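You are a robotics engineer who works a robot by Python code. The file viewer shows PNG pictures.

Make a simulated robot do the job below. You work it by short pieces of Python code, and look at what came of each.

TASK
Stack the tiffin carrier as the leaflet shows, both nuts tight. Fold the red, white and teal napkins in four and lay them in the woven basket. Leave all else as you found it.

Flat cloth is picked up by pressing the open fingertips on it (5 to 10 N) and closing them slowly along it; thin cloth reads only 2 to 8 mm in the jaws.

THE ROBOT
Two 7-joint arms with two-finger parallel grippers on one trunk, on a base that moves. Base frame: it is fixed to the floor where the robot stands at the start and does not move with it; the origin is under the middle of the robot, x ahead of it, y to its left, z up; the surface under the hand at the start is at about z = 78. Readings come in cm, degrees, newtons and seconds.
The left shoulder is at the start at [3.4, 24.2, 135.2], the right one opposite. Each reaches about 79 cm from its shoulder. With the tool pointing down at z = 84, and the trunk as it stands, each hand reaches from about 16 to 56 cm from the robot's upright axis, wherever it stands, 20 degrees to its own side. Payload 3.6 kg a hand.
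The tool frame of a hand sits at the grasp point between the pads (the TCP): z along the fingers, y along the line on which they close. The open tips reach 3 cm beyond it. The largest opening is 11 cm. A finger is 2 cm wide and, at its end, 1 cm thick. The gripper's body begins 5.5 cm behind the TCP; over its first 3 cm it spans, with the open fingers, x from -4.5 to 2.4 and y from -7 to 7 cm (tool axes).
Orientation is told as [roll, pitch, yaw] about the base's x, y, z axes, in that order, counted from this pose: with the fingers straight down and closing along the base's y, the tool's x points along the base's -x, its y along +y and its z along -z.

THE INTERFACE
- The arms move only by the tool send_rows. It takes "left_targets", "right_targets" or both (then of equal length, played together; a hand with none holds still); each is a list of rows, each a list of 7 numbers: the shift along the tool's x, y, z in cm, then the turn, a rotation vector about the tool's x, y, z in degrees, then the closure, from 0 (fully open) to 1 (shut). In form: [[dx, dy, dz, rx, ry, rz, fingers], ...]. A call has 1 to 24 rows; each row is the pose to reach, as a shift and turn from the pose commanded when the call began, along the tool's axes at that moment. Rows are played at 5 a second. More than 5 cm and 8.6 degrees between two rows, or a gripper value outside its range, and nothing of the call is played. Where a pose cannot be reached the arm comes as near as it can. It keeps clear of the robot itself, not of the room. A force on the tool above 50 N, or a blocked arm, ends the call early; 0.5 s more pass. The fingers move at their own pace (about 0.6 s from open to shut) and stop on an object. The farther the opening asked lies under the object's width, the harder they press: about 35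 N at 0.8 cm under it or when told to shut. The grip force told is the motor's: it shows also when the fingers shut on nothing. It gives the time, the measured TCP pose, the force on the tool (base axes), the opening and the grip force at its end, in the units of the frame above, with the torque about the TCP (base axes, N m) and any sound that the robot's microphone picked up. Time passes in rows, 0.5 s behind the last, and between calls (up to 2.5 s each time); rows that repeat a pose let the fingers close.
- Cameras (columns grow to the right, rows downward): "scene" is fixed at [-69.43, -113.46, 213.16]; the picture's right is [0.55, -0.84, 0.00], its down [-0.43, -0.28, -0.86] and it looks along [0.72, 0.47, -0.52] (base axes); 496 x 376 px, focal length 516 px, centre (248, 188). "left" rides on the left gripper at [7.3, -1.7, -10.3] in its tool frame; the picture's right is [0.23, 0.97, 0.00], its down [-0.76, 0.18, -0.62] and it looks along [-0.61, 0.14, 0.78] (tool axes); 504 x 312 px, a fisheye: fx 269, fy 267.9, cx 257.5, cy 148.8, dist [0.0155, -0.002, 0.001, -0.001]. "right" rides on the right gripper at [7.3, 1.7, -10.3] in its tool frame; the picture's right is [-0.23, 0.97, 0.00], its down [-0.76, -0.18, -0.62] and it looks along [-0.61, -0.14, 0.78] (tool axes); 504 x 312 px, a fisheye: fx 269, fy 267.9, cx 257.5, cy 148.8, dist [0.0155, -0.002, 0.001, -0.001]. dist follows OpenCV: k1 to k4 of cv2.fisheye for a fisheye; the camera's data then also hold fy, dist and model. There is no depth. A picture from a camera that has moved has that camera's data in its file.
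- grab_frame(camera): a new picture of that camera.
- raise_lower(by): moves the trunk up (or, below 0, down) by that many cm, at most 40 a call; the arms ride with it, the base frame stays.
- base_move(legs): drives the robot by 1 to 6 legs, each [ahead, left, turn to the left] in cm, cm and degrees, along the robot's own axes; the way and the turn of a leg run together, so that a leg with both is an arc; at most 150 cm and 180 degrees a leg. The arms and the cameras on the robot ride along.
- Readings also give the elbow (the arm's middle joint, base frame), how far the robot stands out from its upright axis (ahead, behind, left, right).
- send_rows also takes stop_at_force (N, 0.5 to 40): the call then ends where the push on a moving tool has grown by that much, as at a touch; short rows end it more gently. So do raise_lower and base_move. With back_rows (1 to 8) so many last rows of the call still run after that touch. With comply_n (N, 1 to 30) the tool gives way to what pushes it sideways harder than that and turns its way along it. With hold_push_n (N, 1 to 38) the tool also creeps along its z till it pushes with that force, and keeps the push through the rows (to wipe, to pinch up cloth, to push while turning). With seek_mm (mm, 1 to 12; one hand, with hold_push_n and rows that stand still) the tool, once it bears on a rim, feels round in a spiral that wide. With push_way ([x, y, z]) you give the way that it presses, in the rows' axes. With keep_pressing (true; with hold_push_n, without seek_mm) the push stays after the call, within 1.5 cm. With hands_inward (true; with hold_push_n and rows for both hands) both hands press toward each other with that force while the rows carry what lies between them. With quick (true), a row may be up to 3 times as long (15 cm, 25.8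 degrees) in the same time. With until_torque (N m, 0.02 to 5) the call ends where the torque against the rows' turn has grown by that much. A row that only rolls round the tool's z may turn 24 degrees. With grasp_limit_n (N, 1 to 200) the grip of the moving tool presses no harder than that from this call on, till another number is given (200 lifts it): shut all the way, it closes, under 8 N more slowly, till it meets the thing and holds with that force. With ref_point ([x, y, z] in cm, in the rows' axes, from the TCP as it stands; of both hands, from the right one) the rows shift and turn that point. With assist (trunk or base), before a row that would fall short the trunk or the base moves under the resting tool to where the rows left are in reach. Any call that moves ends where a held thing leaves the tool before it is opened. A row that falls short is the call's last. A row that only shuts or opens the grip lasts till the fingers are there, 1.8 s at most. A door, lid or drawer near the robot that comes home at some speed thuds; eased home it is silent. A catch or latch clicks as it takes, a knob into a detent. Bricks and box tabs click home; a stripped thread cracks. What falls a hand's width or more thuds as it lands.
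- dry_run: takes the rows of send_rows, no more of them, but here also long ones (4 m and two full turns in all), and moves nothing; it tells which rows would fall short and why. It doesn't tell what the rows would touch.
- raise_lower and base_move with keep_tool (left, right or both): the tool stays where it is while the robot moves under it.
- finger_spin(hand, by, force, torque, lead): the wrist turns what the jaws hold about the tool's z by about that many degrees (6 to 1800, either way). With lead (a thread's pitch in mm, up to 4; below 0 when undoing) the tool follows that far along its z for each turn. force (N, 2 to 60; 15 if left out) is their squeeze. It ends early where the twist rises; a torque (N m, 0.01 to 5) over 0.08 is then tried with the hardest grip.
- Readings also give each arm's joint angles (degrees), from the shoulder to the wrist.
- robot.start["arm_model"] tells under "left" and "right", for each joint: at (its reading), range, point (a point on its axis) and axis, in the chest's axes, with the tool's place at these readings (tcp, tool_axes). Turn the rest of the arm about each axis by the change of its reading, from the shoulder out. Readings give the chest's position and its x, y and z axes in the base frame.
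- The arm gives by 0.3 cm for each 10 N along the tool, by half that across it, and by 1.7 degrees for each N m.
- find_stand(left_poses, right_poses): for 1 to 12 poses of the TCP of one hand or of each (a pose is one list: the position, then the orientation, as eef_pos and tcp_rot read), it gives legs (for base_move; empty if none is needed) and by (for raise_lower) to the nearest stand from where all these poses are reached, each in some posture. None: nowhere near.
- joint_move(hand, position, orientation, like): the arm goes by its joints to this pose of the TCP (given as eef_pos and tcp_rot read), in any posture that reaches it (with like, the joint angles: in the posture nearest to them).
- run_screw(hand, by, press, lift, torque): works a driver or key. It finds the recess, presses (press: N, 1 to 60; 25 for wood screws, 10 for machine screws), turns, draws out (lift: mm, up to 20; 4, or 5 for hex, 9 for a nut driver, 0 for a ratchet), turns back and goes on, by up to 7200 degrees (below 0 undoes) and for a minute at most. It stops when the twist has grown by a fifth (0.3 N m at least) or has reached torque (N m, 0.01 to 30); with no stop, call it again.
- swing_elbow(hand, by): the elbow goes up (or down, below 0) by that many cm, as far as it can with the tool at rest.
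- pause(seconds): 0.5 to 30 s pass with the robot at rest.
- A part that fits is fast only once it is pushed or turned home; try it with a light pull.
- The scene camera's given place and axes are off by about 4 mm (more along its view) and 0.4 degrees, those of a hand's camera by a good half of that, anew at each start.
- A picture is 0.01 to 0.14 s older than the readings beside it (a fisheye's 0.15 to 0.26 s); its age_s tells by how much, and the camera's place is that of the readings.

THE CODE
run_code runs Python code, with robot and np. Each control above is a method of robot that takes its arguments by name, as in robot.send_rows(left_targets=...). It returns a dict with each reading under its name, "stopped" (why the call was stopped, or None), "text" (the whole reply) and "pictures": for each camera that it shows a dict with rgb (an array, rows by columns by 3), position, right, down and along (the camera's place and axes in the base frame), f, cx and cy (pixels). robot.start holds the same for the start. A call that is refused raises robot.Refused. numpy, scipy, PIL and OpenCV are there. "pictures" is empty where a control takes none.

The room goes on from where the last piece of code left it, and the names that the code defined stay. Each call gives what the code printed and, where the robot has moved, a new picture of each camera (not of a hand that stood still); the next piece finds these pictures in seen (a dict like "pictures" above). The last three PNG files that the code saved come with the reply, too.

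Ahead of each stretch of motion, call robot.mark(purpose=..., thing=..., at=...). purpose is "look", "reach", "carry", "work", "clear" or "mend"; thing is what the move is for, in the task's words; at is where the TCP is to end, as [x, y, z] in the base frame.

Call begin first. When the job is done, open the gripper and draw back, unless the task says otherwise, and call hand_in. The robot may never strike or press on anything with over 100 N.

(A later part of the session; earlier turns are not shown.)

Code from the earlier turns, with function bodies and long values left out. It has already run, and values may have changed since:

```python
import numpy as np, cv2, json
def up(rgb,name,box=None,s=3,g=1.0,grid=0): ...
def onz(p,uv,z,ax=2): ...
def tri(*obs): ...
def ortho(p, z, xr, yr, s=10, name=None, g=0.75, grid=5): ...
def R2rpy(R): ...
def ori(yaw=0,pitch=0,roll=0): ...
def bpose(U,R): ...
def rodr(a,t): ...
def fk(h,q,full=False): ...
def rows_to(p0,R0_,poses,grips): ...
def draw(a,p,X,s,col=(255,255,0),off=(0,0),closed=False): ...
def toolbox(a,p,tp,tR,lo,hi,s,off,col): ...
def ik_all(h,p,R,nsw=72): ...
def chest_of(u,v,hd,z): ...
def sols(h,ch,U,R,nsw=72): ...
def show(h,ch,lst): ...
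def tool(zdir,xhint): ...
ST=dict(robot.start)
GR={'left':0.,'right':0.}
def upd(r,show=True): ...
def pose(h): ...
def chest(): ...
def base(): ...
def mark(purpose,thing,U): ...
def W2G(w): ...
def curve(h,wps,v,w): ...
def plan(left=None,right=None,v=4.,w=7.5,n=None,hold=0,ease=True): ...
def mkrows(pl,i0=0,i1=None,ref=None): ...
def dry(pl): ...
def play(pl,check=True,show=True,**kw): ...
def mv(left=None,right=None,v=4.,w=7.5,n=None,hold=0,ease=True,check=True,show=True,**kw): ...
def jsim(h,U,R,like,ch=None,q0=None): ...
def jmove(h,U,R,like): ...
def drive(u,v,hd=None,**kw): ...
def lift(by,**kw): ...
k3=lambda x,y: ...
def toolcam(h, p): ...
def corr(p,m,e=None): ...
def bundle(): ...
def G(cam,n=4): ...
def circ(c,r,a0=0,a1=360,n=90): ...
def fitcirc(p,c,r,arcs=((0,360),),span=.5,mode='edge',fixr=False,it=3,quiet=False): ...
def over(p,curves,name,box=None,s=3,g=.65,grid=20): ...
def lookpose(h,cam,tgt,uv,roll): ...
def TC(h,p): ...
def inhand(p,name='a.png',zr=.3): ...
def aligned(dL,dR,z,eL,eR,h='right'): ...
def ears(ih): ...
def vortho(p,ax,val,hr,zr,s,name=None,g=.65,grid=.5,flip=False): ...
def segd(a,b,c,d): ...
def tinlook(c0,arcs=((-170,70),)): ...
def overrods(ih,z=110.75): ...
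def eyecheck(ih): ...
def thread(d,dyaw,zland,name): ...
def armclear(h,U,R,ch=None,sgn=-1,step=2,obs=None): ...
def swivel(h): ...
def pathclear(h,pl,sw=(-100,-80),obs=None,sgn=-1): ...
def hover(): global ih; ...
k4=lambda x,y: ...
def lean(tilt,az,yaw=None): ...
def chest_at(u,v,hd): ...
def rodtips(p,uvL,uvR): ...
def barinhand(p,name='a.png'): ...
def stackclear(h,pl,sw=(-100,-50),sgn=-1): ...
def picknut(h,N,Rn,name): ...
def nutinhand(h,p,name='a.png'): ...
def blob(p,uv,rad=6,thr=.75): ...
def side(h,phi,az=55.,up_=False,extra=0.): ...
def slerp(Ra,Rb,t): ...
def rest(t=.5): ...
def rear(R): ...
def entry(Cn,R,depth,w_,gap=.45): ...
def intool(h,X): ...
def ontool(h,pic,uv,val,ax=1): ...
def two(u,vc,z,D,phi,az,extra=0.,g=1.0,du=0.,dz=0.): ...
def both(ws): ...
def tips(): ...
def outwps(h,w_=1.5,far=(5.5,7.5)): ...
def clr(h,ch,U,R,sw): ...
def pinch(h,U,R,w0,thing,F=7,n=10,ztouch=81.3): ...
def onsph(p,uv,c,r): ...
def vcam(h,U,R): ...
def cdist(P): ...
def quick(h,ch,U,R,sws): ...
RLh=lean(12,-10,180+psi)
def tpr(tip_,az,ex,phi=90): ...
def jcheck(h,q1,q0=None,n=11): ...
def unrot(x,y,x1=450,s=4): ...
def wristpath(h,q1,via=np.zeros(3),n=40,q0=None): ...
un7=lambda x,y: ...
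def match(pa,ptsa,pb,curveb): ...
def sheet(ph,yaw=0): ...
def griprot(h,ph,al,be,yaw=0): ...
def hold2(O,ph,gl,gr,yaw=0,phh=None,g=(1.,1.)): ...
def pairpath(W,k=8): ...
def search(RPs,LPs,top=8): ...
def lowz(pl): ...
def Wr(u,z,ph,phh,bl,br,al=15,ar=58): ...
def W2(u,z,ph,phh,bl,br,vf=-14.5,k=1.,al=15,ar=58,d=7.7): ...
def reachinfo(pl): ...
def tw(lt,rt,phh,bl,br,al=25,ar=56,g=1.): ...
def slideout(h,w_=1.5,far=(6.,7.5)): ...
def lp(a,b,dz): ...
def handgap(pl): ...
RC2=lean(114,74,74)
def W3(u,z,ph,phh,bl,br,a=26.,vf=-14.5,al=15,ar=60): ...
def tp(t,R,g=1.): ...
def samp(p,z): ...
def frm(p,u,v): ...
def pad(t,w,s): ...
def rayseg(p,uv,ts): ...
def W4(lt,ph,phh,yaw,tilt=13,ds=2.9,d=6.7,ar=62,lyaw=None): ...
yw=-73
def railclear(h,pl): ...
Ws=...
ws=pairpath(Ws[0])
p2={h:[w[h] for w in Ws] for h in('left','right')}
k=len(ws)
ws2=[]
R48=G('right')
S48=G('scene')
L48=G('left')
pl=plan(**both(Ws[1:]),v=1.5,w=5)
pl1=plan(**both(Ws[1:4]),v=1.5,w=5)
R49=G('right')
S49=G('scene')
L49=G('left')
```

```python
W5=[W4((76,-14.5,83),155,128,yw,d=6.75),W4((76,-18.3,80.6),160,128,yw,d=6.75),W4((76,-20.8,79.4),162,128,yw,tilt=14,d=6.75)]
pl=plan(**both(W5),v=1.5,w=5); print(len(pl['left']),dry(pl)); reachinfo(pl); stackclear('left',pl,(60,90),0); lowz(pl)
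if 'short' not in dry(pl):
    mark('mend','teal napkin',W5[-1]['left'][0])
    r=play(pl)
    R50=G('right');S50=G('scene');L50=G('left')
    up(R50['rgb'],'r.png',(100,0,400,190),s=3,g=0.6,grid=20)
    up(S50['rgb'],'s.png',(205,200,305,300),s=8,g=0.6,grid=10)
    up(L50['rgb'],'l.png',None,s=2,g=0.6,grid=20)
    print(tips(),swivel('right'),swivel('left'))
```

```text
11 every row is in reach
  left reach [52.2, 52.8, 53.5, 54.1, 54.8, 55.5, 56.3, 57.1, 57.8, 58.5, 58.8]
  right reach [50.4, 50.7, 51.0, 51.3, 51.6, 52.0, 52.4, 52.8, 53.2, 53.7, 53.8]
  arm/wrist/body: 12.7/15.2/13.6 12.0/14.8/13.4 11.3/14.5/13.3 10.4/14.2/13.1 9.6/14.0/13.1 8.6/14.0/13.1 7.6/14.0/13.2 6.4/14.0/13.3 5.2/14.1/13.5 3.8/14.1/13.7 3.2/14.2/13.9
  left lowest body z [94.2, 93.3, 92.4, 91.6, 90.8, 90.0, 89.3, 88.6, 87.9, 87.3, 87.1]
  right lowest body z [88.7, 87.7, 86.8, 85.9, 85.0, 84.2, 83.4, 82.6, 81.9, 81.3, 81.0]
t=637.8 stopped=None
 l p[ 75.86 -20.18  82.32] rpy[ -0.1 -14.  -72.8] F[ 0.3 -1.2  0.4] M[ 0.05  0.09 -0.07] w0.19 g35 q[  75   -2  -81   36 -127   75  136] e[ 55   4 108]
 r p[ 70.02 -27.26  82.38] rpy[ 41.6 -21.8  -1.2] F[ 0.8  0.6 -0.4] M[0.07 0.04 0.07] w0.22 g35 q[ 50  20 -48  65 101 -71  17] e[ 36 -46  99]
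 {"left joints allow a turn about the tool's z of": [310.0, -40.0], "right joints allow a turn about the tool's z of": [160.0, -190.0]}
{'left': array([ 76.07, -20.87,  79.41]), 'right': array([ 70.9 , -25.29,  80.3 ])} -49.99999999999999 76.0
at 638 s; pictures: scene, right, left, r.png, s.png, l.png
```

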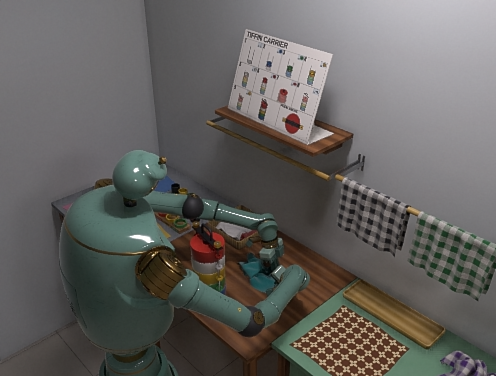

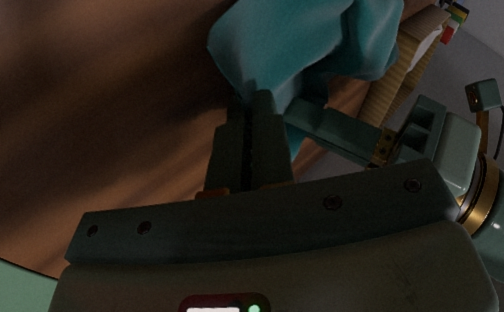

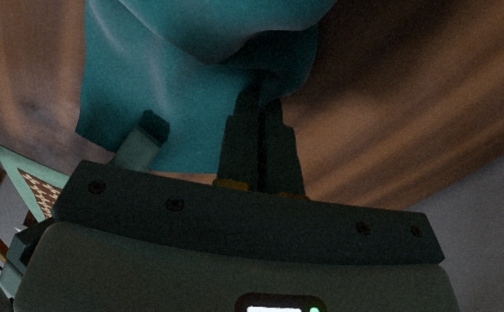

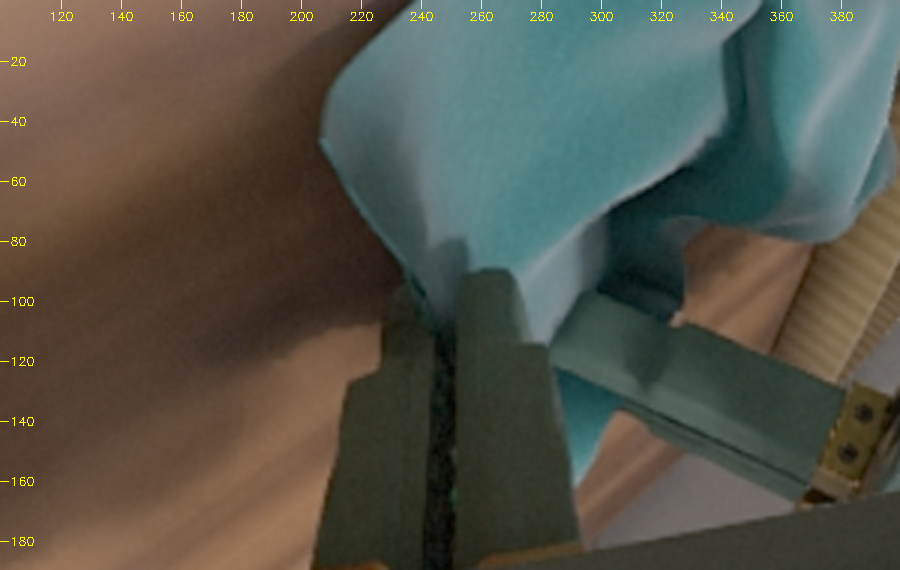

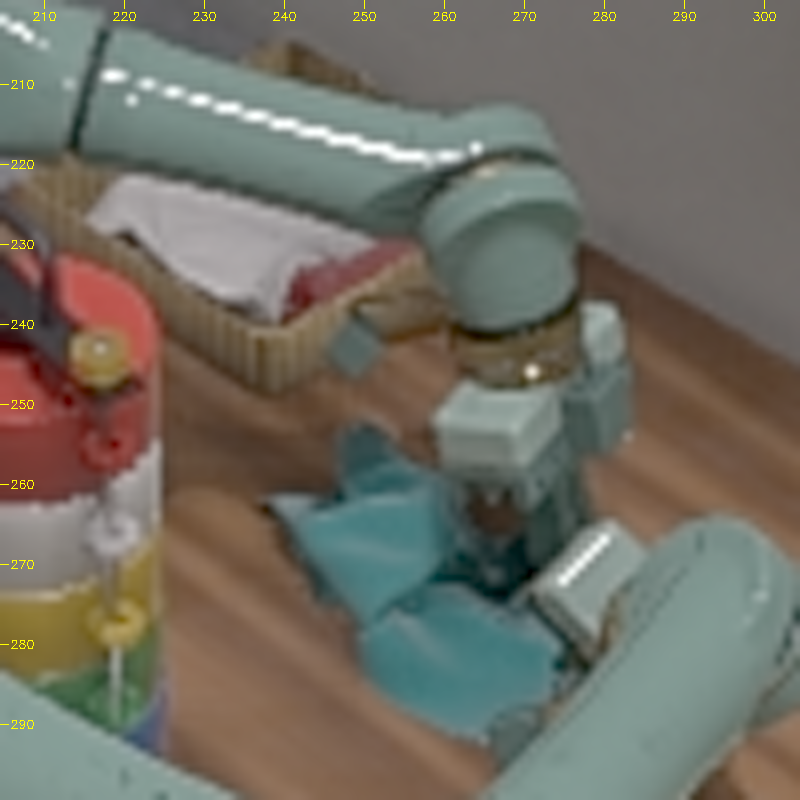

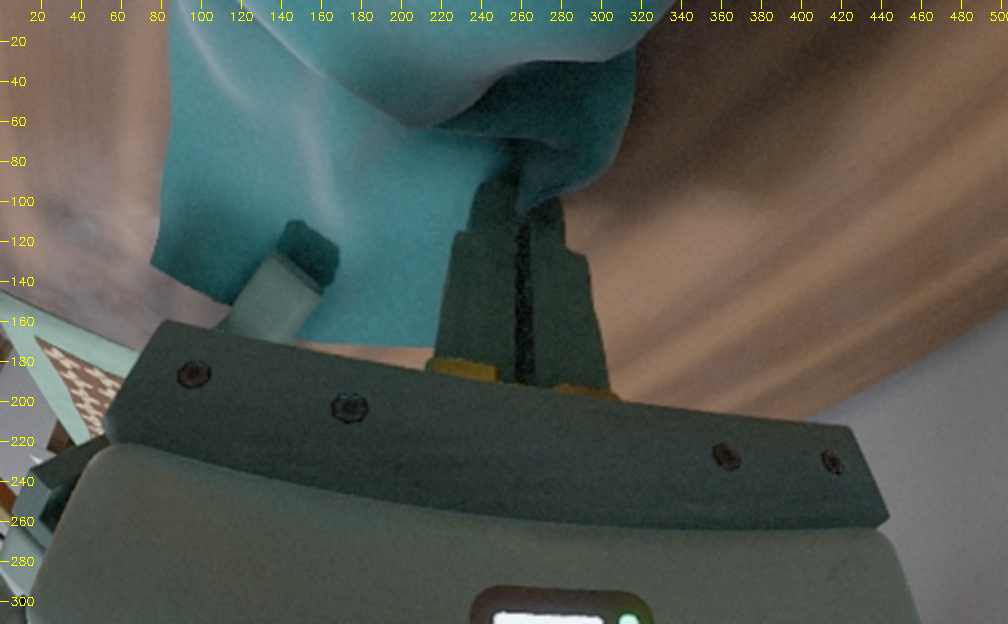

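```python
pL,RL_=pose('left'); pR,RR_=pose('right')
wr=slideout('right',1.5,(6.,6.))
wl=[(pL,RL_,1.0),(pL+[0,0,.1],RL_,W2G(.8)),(pL+[.2,0.2,1.0],RL_,W2G(3.4)),(pL+[.2,.8,3.6],RL_,W2G(3.4))]
pl=plan(left=wl,right=wr,v=1.3); print(len(pl['left']),dry(pl)); handgap(pl); lowz(pl)
mark('mend','teal napkin',wl[-1][0])
r=play(pl); rest(1.0)
R51=G('right');S51=G('scene');L51=G('left')
up(R51['rgb'],'r.png',(100,0,400,190),s=3,g=0.6,grid=20)
up(L51['rgb'],'l.png',None,s=2,g=0.6,grid=20)
ortho(L51,78.4,(60,88),(-32,-10),s=30,name='o.png',g=.6,grid=2)
print(tips())
```

```text
9 every row is in reach
 hand gap [4.2, 4.3, 5.1, 5.8, 6.7, 7.6, 8.4, 9.1, 9.3]
  left lowest body z [87.1, 87.1, 87.3, 87.9, 88.4, 89.0, 89.7, 90.4, 90.7]
  right lowest body z [81.1, 81.3, 81.9, 82.6, 83.3, 84.2, 85.3, 86.5, 87.0]
t=640.3 stopped=None
 l p[ 76.14 -19.33  85.87] rpy[ -0.2 -13.9 -72.8] F[ 0.6 -0.6 -0.1] M[ 0.07  0.09 -0.03] w3.39 g0 q[  78    3  -82   46 -127   80  138] e[ 56   7 110]
 r p[ 67.64 -32.77  88.48] rpy[ 41.6 -21.7  -1.1] F[ 0.2 -0.3 -0.2] M[0.07 0.01 0.03] w1.54 g0 q[ 51  32 -46  79 108 -78  25] e[ 34 -51 101]
 {"left joints allow a turn about the tool's z of": [310.0, -40.0], "right joints allow a turn about the tool's z of": [150.0, -200.0]}
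{'left': array([ 76.33, -20.03,  82.94]), 'right': array([ 68.48, -30.76,  86.44])}
at 641 s; pictures: scene, right, left, r.png, l.png, o.png
```

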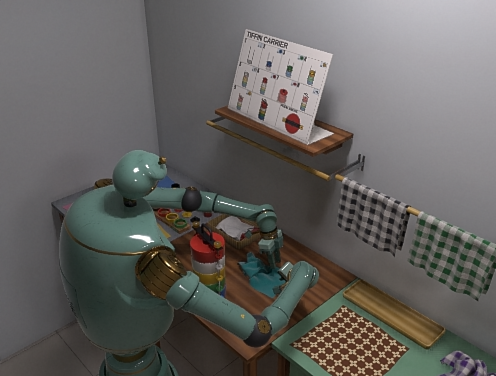

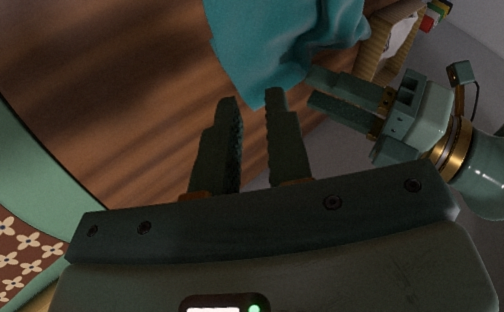

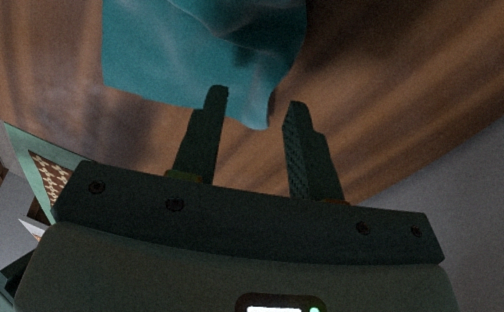

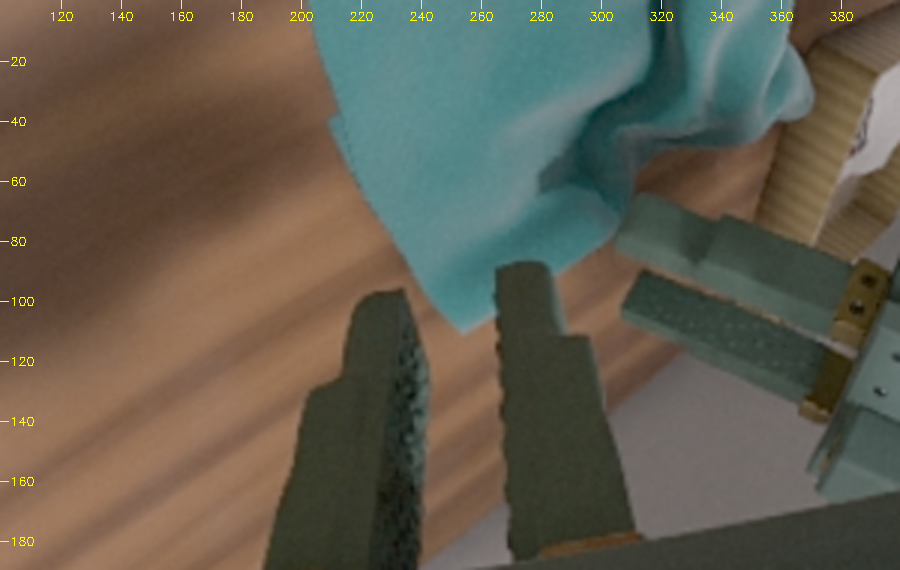

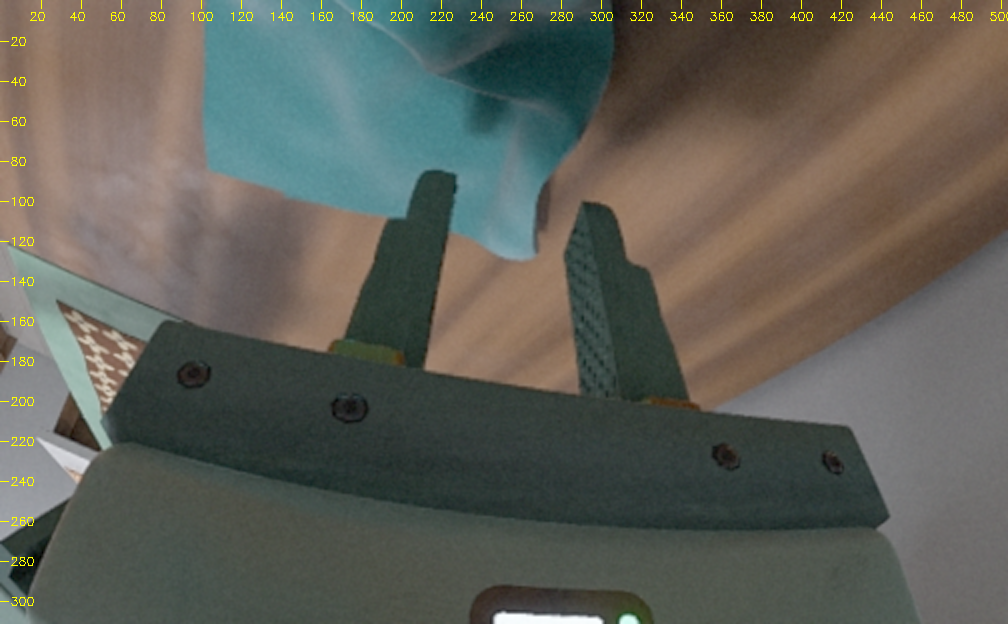

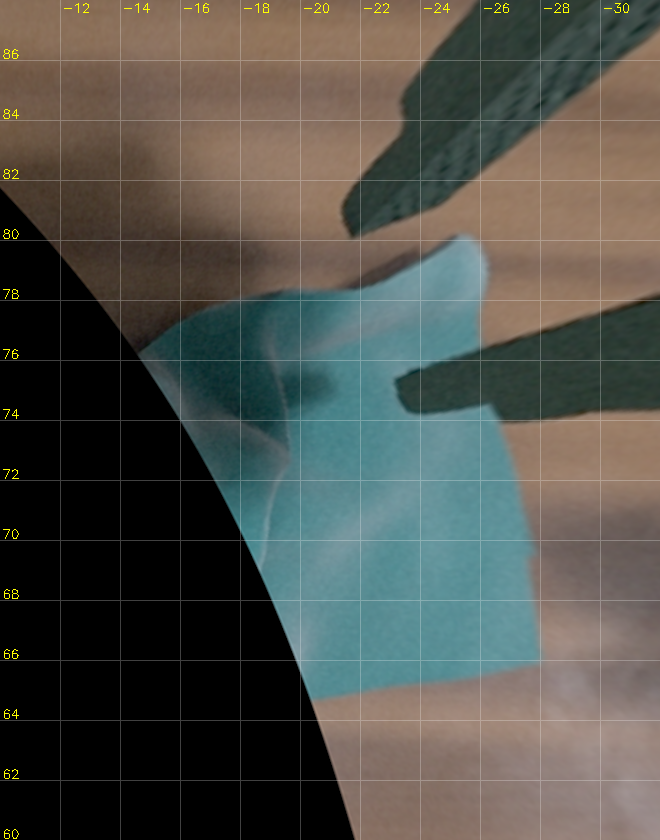

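```python
print({k:v for k,v in ST.items() if k not in('pictures','text') and ('stand' in k or 'chest' in k or 'base' in k or 'out' in k)})
print(onz(S51,[(247,359),(160,270),(200,311),(278,344)],78).round(1))
print('fold end',tri((L51,(262,129)),(R51,(254,110))),'top corner',onz(L51,(103.5,84.5),78.3).round(2),'bottom corner',onz(L51,(141,98),78.2).round(2),onz(R51,(209.5,40),78.2).round(2))
match(L51,[(268,120),(268,105),(271,92),(280,80),(292,64)],R51,[(254,110),(265,105),(285,91),(305,78),(310,65),(312,52)])
for tilt in (14,20,24):
    R=lean(tilt,-80,-80); t_=np.array([78.45,-21.4,78.2]); print(tilt,np.linalg.norm(t_-22*R[:,2]-np.array([27.8,14.4,120])).round(1))
    print(dry(plan(left=[tp(t_,R,.7)],n=3))[:400])
```

```text
{'stands out': [67.0, 28.0, 30.0, 47.0], 'chest position': [17.98, -13.24, 120.27], 'chest axes': [[0.8893, -0.4373, -0.134], [0.4413, 0.8974, 0.0001], [0.1202, -0.0592, 0.991]], "right joints allow a turn about the tool's z of": [150.0, -200.0], "left joints allow a turn about the tool's z of": [310.0, -40.0]}
[[ 38.3 -42.9  78. ]
 [ 44.   13.6  78. ]
 [ 41.1 -15.3  78. ]
 [ 50.2 -45.5  78. ]]
fold end (array([ 79.03, -24.33,  79.69]), [[-1.0, -2.4], [0.4, 1.9]]) top corner [ 65.89 -28.15  78.3 ] bottom corner [ 69.43 -28.1   78.2 ] [ 69.01 -27.83  78.2 ]
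[268 120] [ 79.27 -23.7   79.35] 0.0 [256. 109.]
[268 105] [ 77.94 -21.48  80.43] 0.0 [278.  96.]
[271  92] [ 77.33 -20.11  80.82] 0.0 [290.  88.]
[280  80] [ 77.24 -18.94  80.89] 0.1 [297.  83.]
[292  64] [ 77.17 -17.57  80.91] 0.1 [305.  77.]
14 61.8
left hand would fall short: row 3 (row 3: the arm is stretched; short by 1.7 cm and 2.0 degrees; the last pose is in reach with the trunk moved by -10.0 cm; with assist the robot looks for a place from which the rows are in reach)
20 60.7
every row is in reach
24 60.1
every row is in reach
at 641 s; pictures: scene
```

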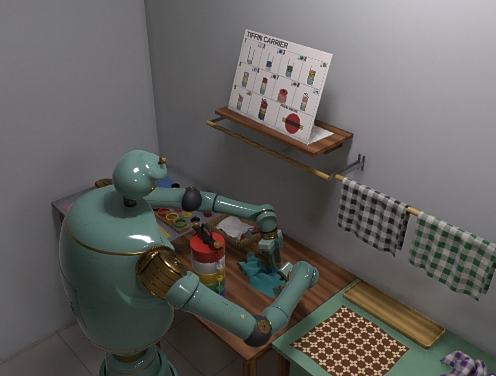

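```python
print(robot.start.get('stands out'), base())
up(S51['rgb'],'s.png',(40,250,320,376),s=4,g=0.5,grid=20)
st=robot.start['pictures']['scene']
up(st['rgb'],'s0.png',(0,200,320,376),s=4,g=0.5,grid=20)
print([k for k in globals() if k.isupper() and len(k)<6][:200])
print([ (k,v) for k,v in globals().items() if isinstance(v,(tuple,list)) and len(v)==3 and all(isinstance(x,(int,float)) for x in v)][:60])
```

```text
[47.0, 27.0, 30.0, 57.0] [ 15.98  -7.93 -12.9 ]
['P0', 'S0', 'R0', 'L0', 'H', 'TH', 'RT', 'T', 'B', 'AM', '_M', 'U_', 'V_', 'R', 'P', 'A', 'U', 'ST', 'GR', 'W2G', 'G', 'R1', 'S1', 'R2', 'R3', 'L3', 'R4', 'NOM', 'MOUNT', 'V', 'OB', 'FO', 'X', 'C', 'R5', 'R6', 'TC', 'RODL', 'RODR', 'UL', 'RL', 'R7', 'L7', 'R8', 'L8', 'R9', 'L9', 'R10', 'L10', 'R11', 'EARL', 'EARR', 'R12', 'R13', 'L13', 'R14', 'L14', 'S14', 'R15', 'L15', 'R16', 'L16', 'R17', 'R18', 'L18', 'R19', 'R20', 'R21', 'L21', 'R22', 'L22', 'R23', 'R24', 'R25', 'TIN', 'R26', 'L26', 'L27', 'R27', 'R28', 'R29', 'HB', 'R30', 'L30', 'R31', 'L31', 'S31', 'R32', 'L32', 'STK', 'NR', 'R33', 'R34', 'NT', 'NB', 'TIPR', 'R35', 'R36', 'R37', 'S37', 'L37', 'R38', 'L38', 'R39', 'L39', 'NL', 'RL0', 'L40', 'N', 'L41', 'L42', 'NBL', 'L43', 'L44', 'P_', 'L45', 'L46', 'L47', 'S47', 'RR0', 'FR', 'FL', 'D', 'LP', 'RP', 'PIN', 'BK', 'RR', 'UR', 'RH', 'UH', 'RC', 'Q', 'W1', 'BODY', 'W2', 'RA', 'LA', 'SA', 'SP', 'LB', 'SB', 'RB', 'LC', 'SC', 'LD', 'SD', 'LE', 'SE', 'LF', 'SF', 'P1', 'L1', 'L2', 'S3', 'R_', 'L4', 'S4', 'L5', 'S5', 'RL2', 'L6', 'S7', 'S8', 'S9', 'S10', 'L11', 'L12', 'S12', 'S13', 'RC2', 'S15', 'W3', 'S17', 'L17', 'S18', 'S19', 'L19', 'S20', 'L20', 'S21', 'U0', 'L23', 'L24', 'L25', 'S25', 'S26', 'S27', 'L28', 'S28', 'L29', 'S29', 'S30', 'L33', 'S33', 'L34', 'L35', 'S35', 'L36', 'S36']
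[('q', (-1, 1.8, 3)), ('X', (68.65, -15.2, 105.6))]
at 641 s; pictures: s.png, s0.png
```

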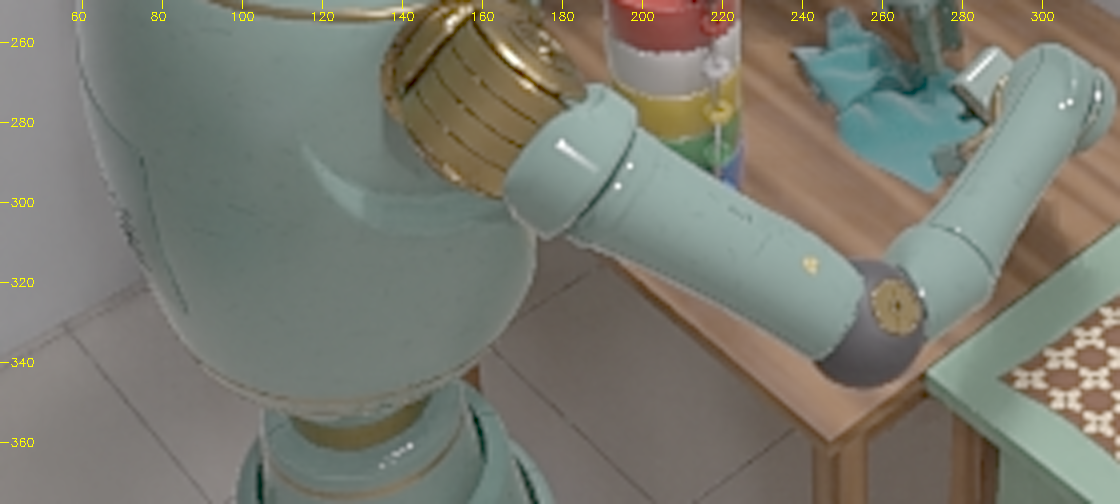

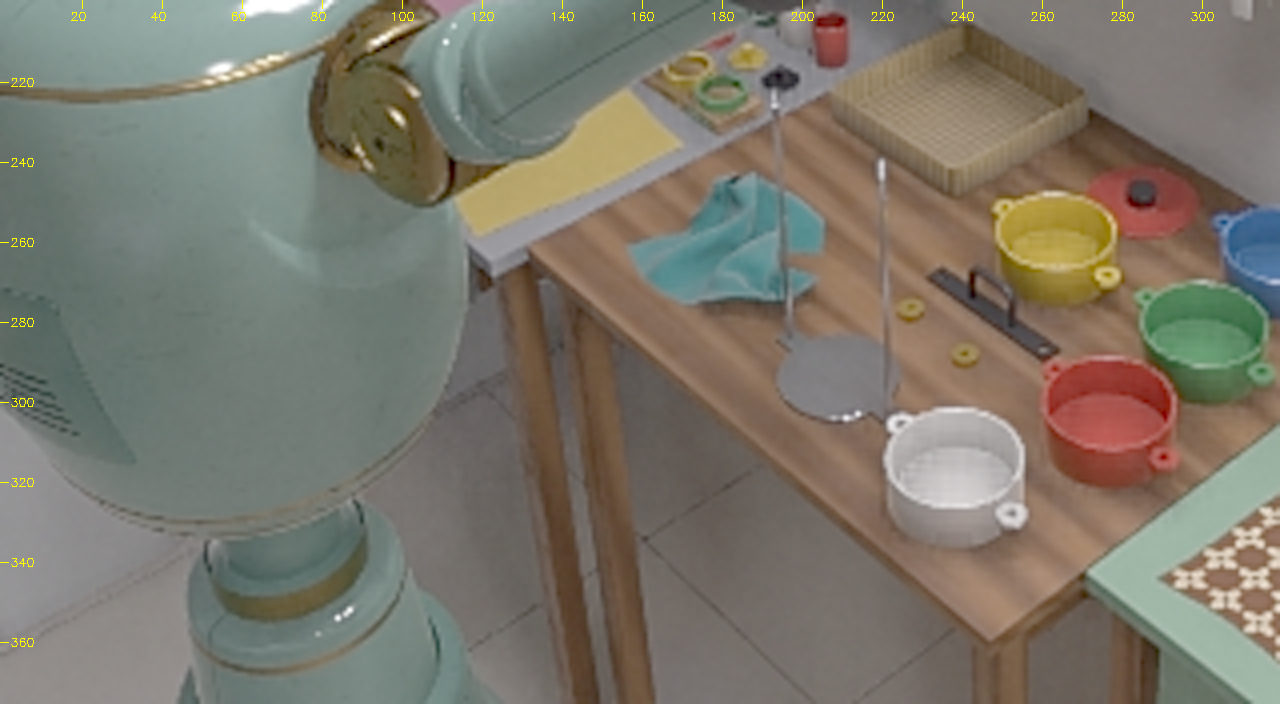

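```python
mark('mend','teal napkin',pose('left')[0])
r=drive(19.0,-8.0,-18.5,keep_tool='both')
ch=chest(); print([ (ch[0]+ch[1]@[1.96,24.18*s,0]).round(1) for s in(1,-1)],tips(),swivel('left'),swivel('right'))
L52=G('left');R52=G('right')
ortho(L52,78.4,(60,88),(-32,-10),s=30,name='o.png',g=.6,grid=2)
Cn=np.array([65.9,-28.15]); iv=np.array([.985,.17]); sv=np.array([-.17,.985])
Rp=lean(10,-80,-80)
def pt(i,s,z=78.2): return np.r_[Cn+i*iv+s*sv,z]
pl=plan(left=[tp(pt(11.6,4.2),Rp,.66),tp(pt(13.4,4.2),Rp,.66)],n=4); print(dry(pl)); reachinfo(pl); stackclear('left',pl,(60,95),0)
```

```text
t=642.9 stopped=None
 l p[ 76.05 -19.34  85.9 ] rpy[  0.1 -14.  -72.8] F[ 0.8 -0.7  0. ] M[ 0.1   0.11 -0.02] w3.39 g0 q[  76   18  -83   70 -132   81  154] e[ 62  11 109]
 r p[ 67.61 -32.7   88.46] rpy[ 41.7 -21.6  -1.6] F[ 0.5 -0.3 -0.1] M[0.07 0.04 0.05] w1.54 g0 q[ 52  28 -49  81 107 -78  26] e[ 34 -52 101]
 base [ 18.71  -7.93 -18.5 ] chest [ 23.47  -9.25 120.27]
[array([ 32.9,  13.1, 120. ]), array([ 17.7, -32.8, 120. ])] {'left': array([ 76.27, -20.03,  82.99]), 'right': array([ 68.49, -30.73,  86.38])} 80.00000000000001 -54.0
every row is in reach
  left reach [54.2, 56.2, 57.3, 58.1]
  arm/wrist/body: 7.9/14.8/14.3 6.0/15.6/15.0 5.0/16.8/16.0 4.4/17.8/17.0
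at 643 s; pictures: scene, o.png
```

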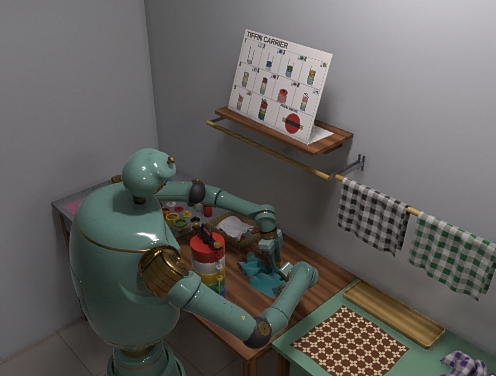

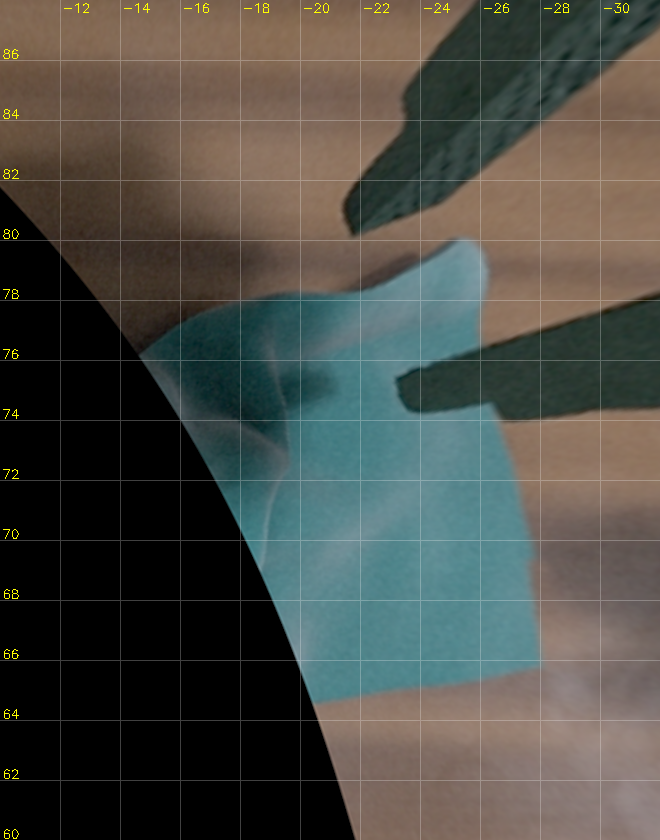

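```python
w0=3.7; g0=W2G(w0)
tgt=tp(pt(11.6,4.2,78.2),Rp,g0); print(tgt[0])
mark('mend','teal napkin',tgt[0])
mv(left=[tp(pt(11.7,4.1,81.3),Rp,g0),tp(pt(11.6,4.2,79.2),Rp,g0)],v=1.5,show=False)
r=mv(left=[tp(pt(11.6,4.2,77.3),Rp,g0)],n=6,ease=False,check=False,stop_at_force=3)
L53=G('left');R53=G('right')
up(L53['rgb'],'l.png',(60,0,380,200),s=3,g=0.6,grid=20)
up(R53['rgb'],'r.png',(160,0,400,160),s=4,g=0.6,grid=20)
ortho(L53,78.3,(60,88),(-32,-10),s=30,name='o.png',g=.6,grid=2)
print(tips())
```

```text
[ 76.52 -21.53  81.15]
t=645.6 stopped=stopped in row 4 (left hand): the force on the tool changed by as much as was asked; the commanded pose now lies on the row's line, as far along as the tool got
 l p[ 76.54 -21.56  81.37] rpy[ -0.1 -10.1 -79.8] F[ 0.8 -0.3  0.9] M[ 0.07  0.11 -0.02] w3.68 g0 q[  74    7  -85   50 -129   79  139] e[ 61   5 108]
 r p[ 67.6  -32.7   88.46] rpy[ 41.7 -21.6  -1.6] F[ 0.4 -0.4  0. ] M[0.08 0.03 0.05] w1.54 g0 q[ 52  28 -49  81 107 -78  26] e[ 34 -52 101]
 {"left joints allow a turn about the tool's z of": [310.0, -40.0], 'stopped in row 4 (left hand)': "the force on the tool changed by as much as was asked; the commanded pose now lies on the row's line, as far along as the tool got"}
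{'left': array([ 76.63, -22.08,  78.42]), 'right': array([ 68.48, -30.73,  86.38])}
at 646 s; pictures: scene, left, l.png, r.png, o.png
```

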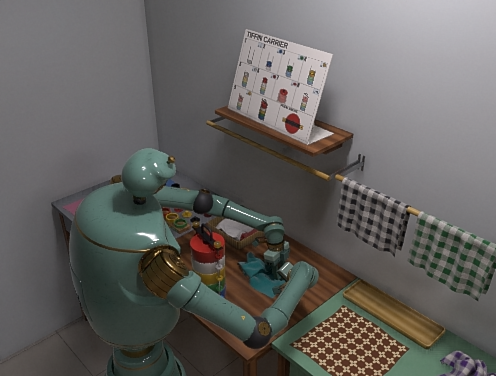

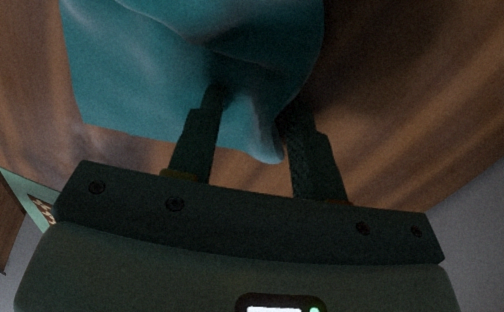

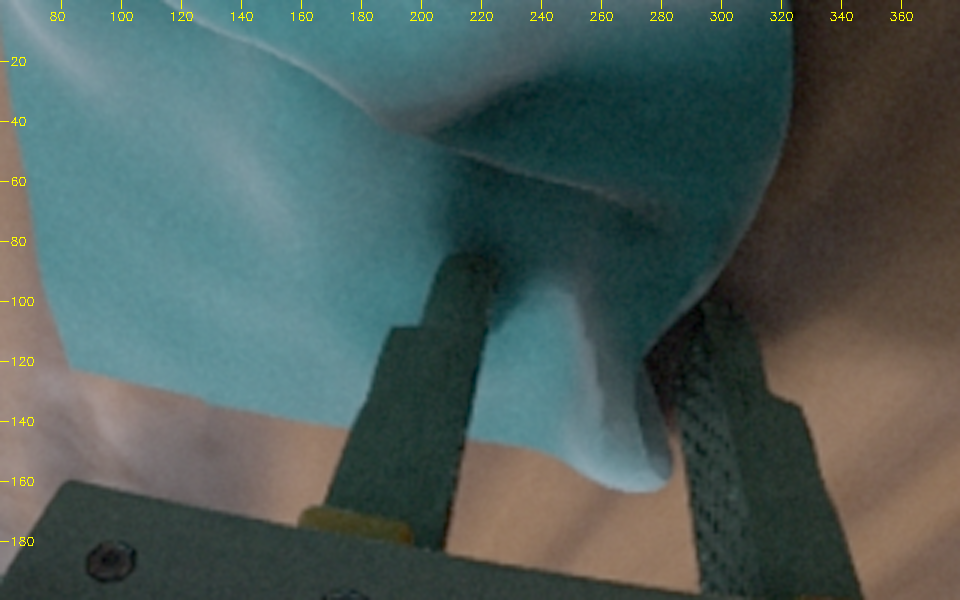

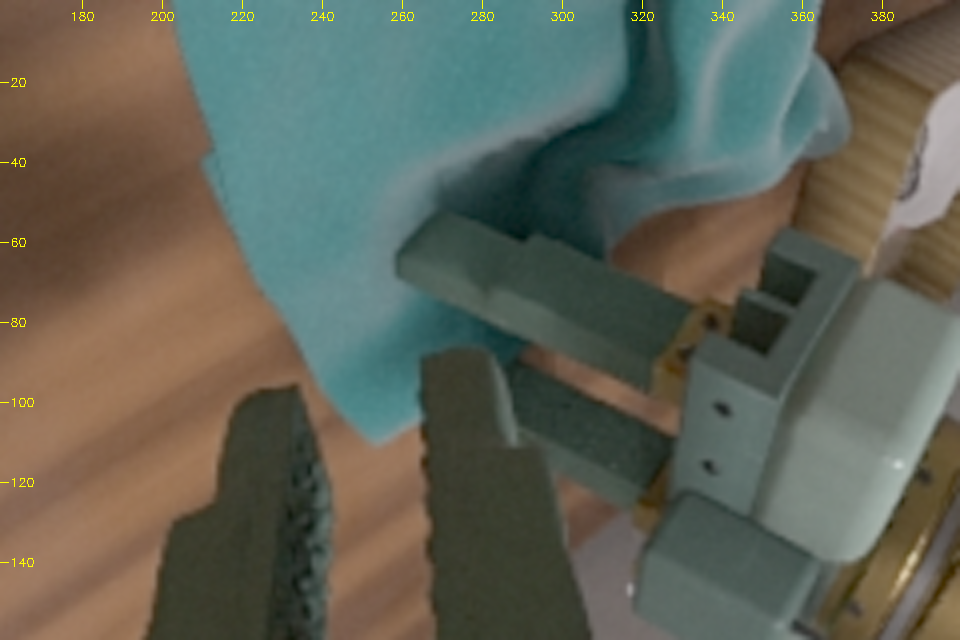

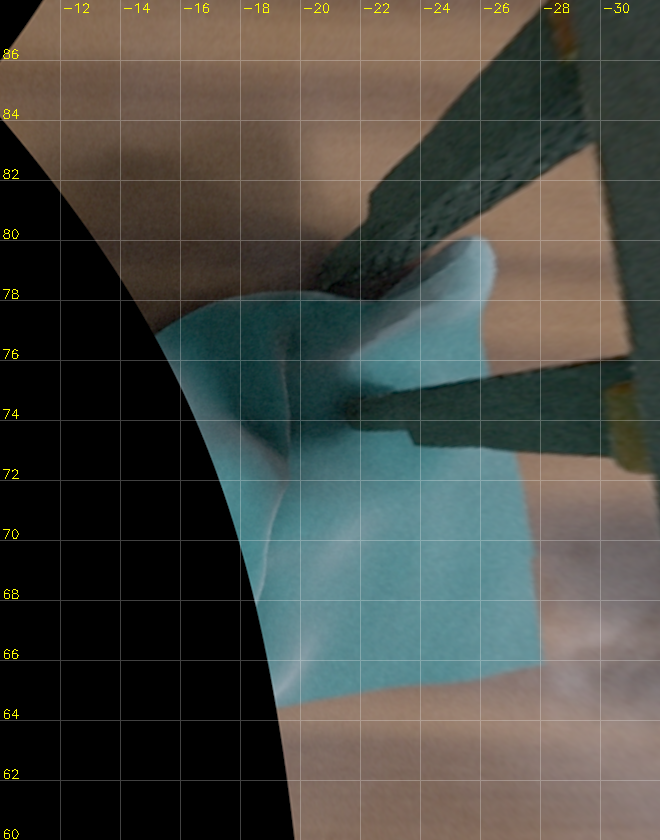

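```python
n=11
rows=[[0,0,0,0,0,0,g0]]*3
for i in range(n):
    fr=(i+1)/n; g=g0+(1-g0)*fr; rows.append([0,float(min(fr*w0/2*1.03,1.75)),0,0,0,0,float(g)])
rows+=[[0,1.75,0,0,0,0,1.0]]*2
mark('mend','teal napkin',pose('left')[0]+1.75*pose('left')[1][:,1])
r=upd(robot.send_rows(left_targets=rows,hold_push_n=5)); GR['left']=1.0
L54=G('left');R54=G('right')
up(L54['rgb'],'l.png',(60,0,380,200),s=3,g=0.6,grid=20)
up(R54['rgb'],'r.png',(160,0,400,160),s=4,g=0.6,grid=20)
ortho(L54,78.3,(60,88),(-32,-10),s=30,name='o.png',g=.6,grid=2)
print(tips())
```

```text
t=649.0 stopped=None
 l p[ 78.17 -21.29  81.38] rpy[  0.  -10.2 -80.1] F[-0.3 -0.6  5.7] M[ 0.12  0.15 -0.01] w0.22 g25 q[  75    5  -84   43 -127   78  134] e[ 60   4 108]
 r p[ 67.57 -32.7   88.48] rpy[ 41.7 -21.7  -1.6] F[ 0.3 -0.2 -0.2] M[0.08 0.02 0.04] w1.54 g0 q[ 52  28 -49  81 107 -78  26] e[ 34 -52 101]
 {"left joints allow a turn about the tool's z of": [310.0, -40.0]}
{'left': array([ 78.26, -21.82,  78.43]), 'right': array([ 68.45, -30.73,  86.4 ])}
at 649 s; pictures: scene, left, l.png, r.png, o.png
```

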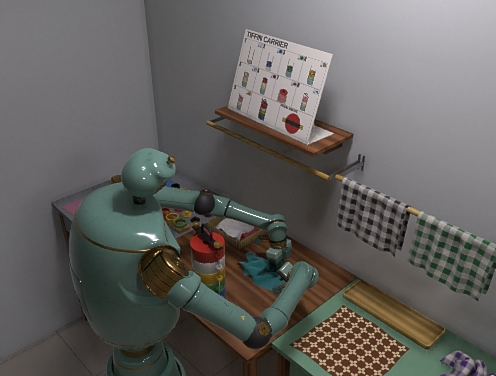

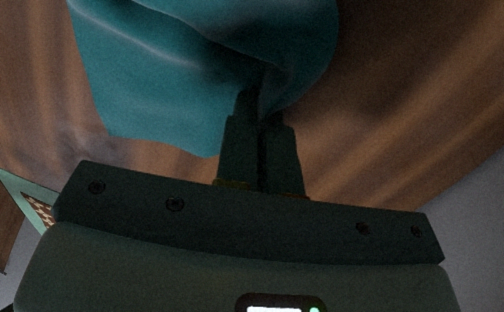

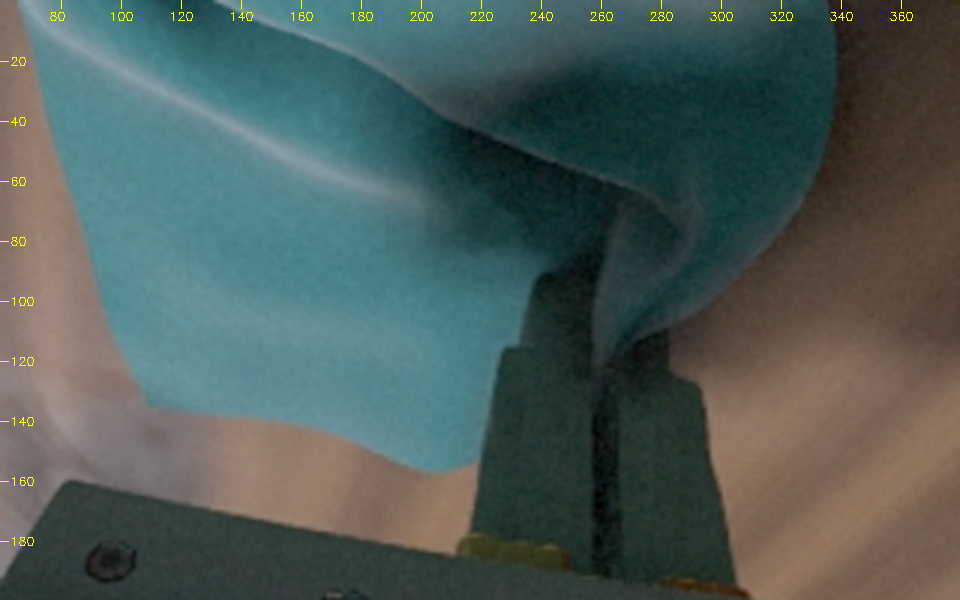

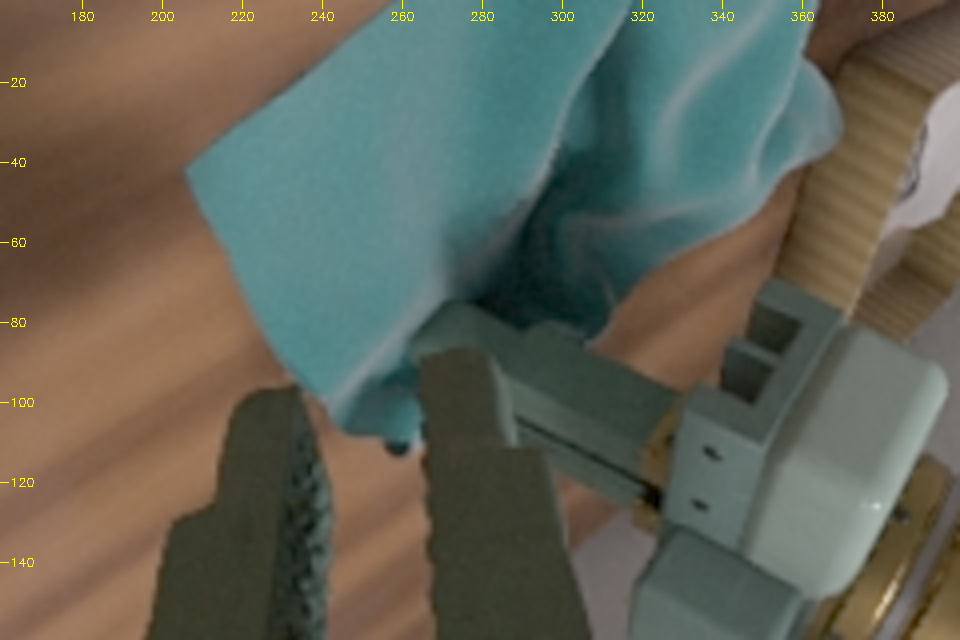

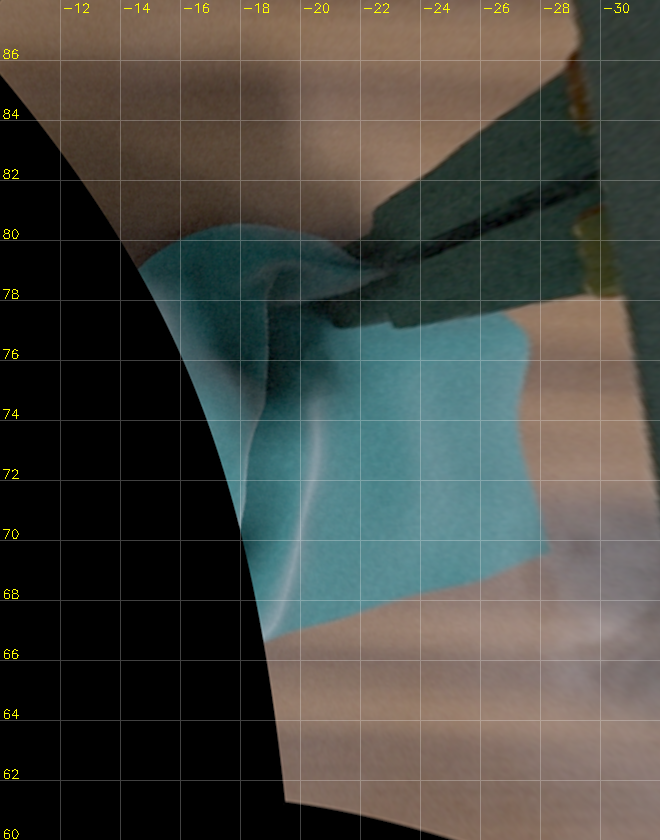

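```python
pL,RL_=pose('left'); pR,RR_=pose('right')
wl=[tp((78.1,-21.4,81.8),Rp),tp((76.2,-18.3,90),slerp(Rp,RLh,.3)),tp((72.4,-14.4,101),slerp(Rp,RLh,.75)),tp((71,-12.6,112.7),RLh)]
wr=[tp((68,-31.5,90.5),slerp(RR_,RC2,.2),W2G(2)),tp((66.8,-30,97.5),slerp(RR_,RC2,.55),W2G(2.8)),tp((66.5,-26,104),slerp(RR_,RC2,.9),W2G(3.3)),tp((67.6,-20.8,107.2),RC2,W2G(3.3))]
pl=plan(left=wl,right=wr,v=2.3,w=6.5); print(len(pl['left']),dry(pl)); handgap(pl); railclear('left',pl); stackclear('left',pl,(70,105),0); stackclear('right',pl,(-55,0),0); lowz(pl)
```

```text
17 every row is in reach
 hand gap [8.4, 8.9, 9.3, 9.6, 10.1, 10.4, 10.8, 11.1, 11.5, 11.8, 12.1, 12.4, 12.7, 12.4, 11.3, 9.9, 9.4]
  left rail [10.7, 10.9, 11.3, 12.0, 11.6, 10.0, 8.7, 7.8, 7.2, 6.9, 6.8, 6.8, 6.2, 5.4, 5.0, 4.9, 5.0]
  arm/wrist/body: 5.8/17.7/16.9 6.9/17.5/16.6 8.0/17.0/16.1 9.1/16.5/15.3 10.2/16.1/14.4 11.0/16.0/13.7 11.7/15.9/13.0 12.4/16.0/12.5 12.9/16.4/11.6 13.4/16.5/10.7 13.8/16.7/10.6 14.2/17.3/11.1 14.5/18.2/12.1 14.8/19.4/13.4 15.1/20.8/13.9 15.4/22.3/14.8 15.6/23.0/15.2
  arm/wrist/body: 16.5/23.1/17.0 17.3/23.7/17.1 18.0/24.1/17.0 18.5/24.4/16.9 19.0/24.6/16.7 19.2/24.6/16.4 19.4/24.7/16.2 19.5/24.6/16.0 19.4/24.5/15.8 19.1/24.3/15.5 18.6/23.8/15.0 18.0/23.2/14.5 17.3/22.5/13.9 16.4/21.6/13.1 15.1/20.3/12.2 13.6/18.8/11.4 13.0/18.3/11.2
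  left lowest body z [87.8, 90.0, 92.0, 94.0, 96.0, 98.0, 99.9, 101.9, 103.8, 105.8, 107.8, 109.9, 112.0, 114.2, 116.4, 118.6, 119.5]
  right lowest body z [87.5, 88.1, 88.7, 88.6, 88.6, 88.5, 88.6, 88.7, 88.9, 89.0, 89.0, 89.2, 89.5, 90.1, 90.9, 91.7, 92.0]
at 649 s; pictures: scene
```

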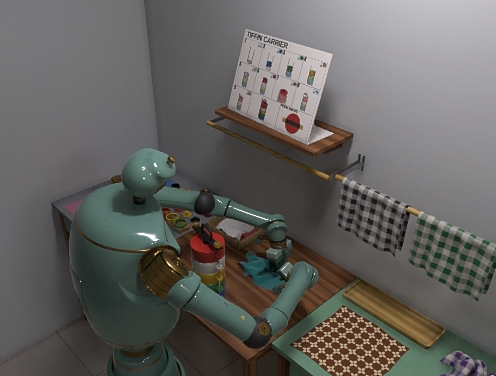

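```python
mark('carry','teal napkin',wl[-1][0])
r=play(pl); rest(1.0)
R55=G('right');S55=G('scene');L55=G('left')
up(R55['rgb'],'r.png',(130,0,350,160),s=5,g=0.6,grid=10)
up(S55['rgb'],'s.png',(225,170,305,260),s=10,g=0.6,grid=10)
up(L55['rgb'],'l.png',(130,0,380,180),s=3,g=0.6,grid=10)
print(tips(),swivel('right'),swivel('left'))
```

```text
t=652.8 stopped=None
 l p[ 70.41 -12.54 115.45] rpy[  11.6    3.2 -114.6] F[ 0.3 -0.8 -0.3] M[0.09 0.05 0.02] w0.21 g25 q[ 118   29  -90   97 -122  116  113] e[ 63  16 130]
 r p[ 66.89 -23.44 105.93] rpy[ 179.3  -66.1 -105.1] F[ 0.5  0.3 -0.6] M[ 0.11 -0.09  0.12] w3.34 g0 q[ 35   3 -17  79 146 -84 -57] e[ 34 -39  94]
 {"left joints allow a turn about the tool's z of": [290.0, -80.0], "right joints allow a turn about the tool's z of": [240.0, -110.0]}
{'left': array([ 71.04, -12.64, 112.48]), 'right': array([ 67.63, -20.78, 107.18])} -11.999999999999991 99.99999999999999
at 654 s; pictures: scene, right, left, r.png, s.png, l.png
```

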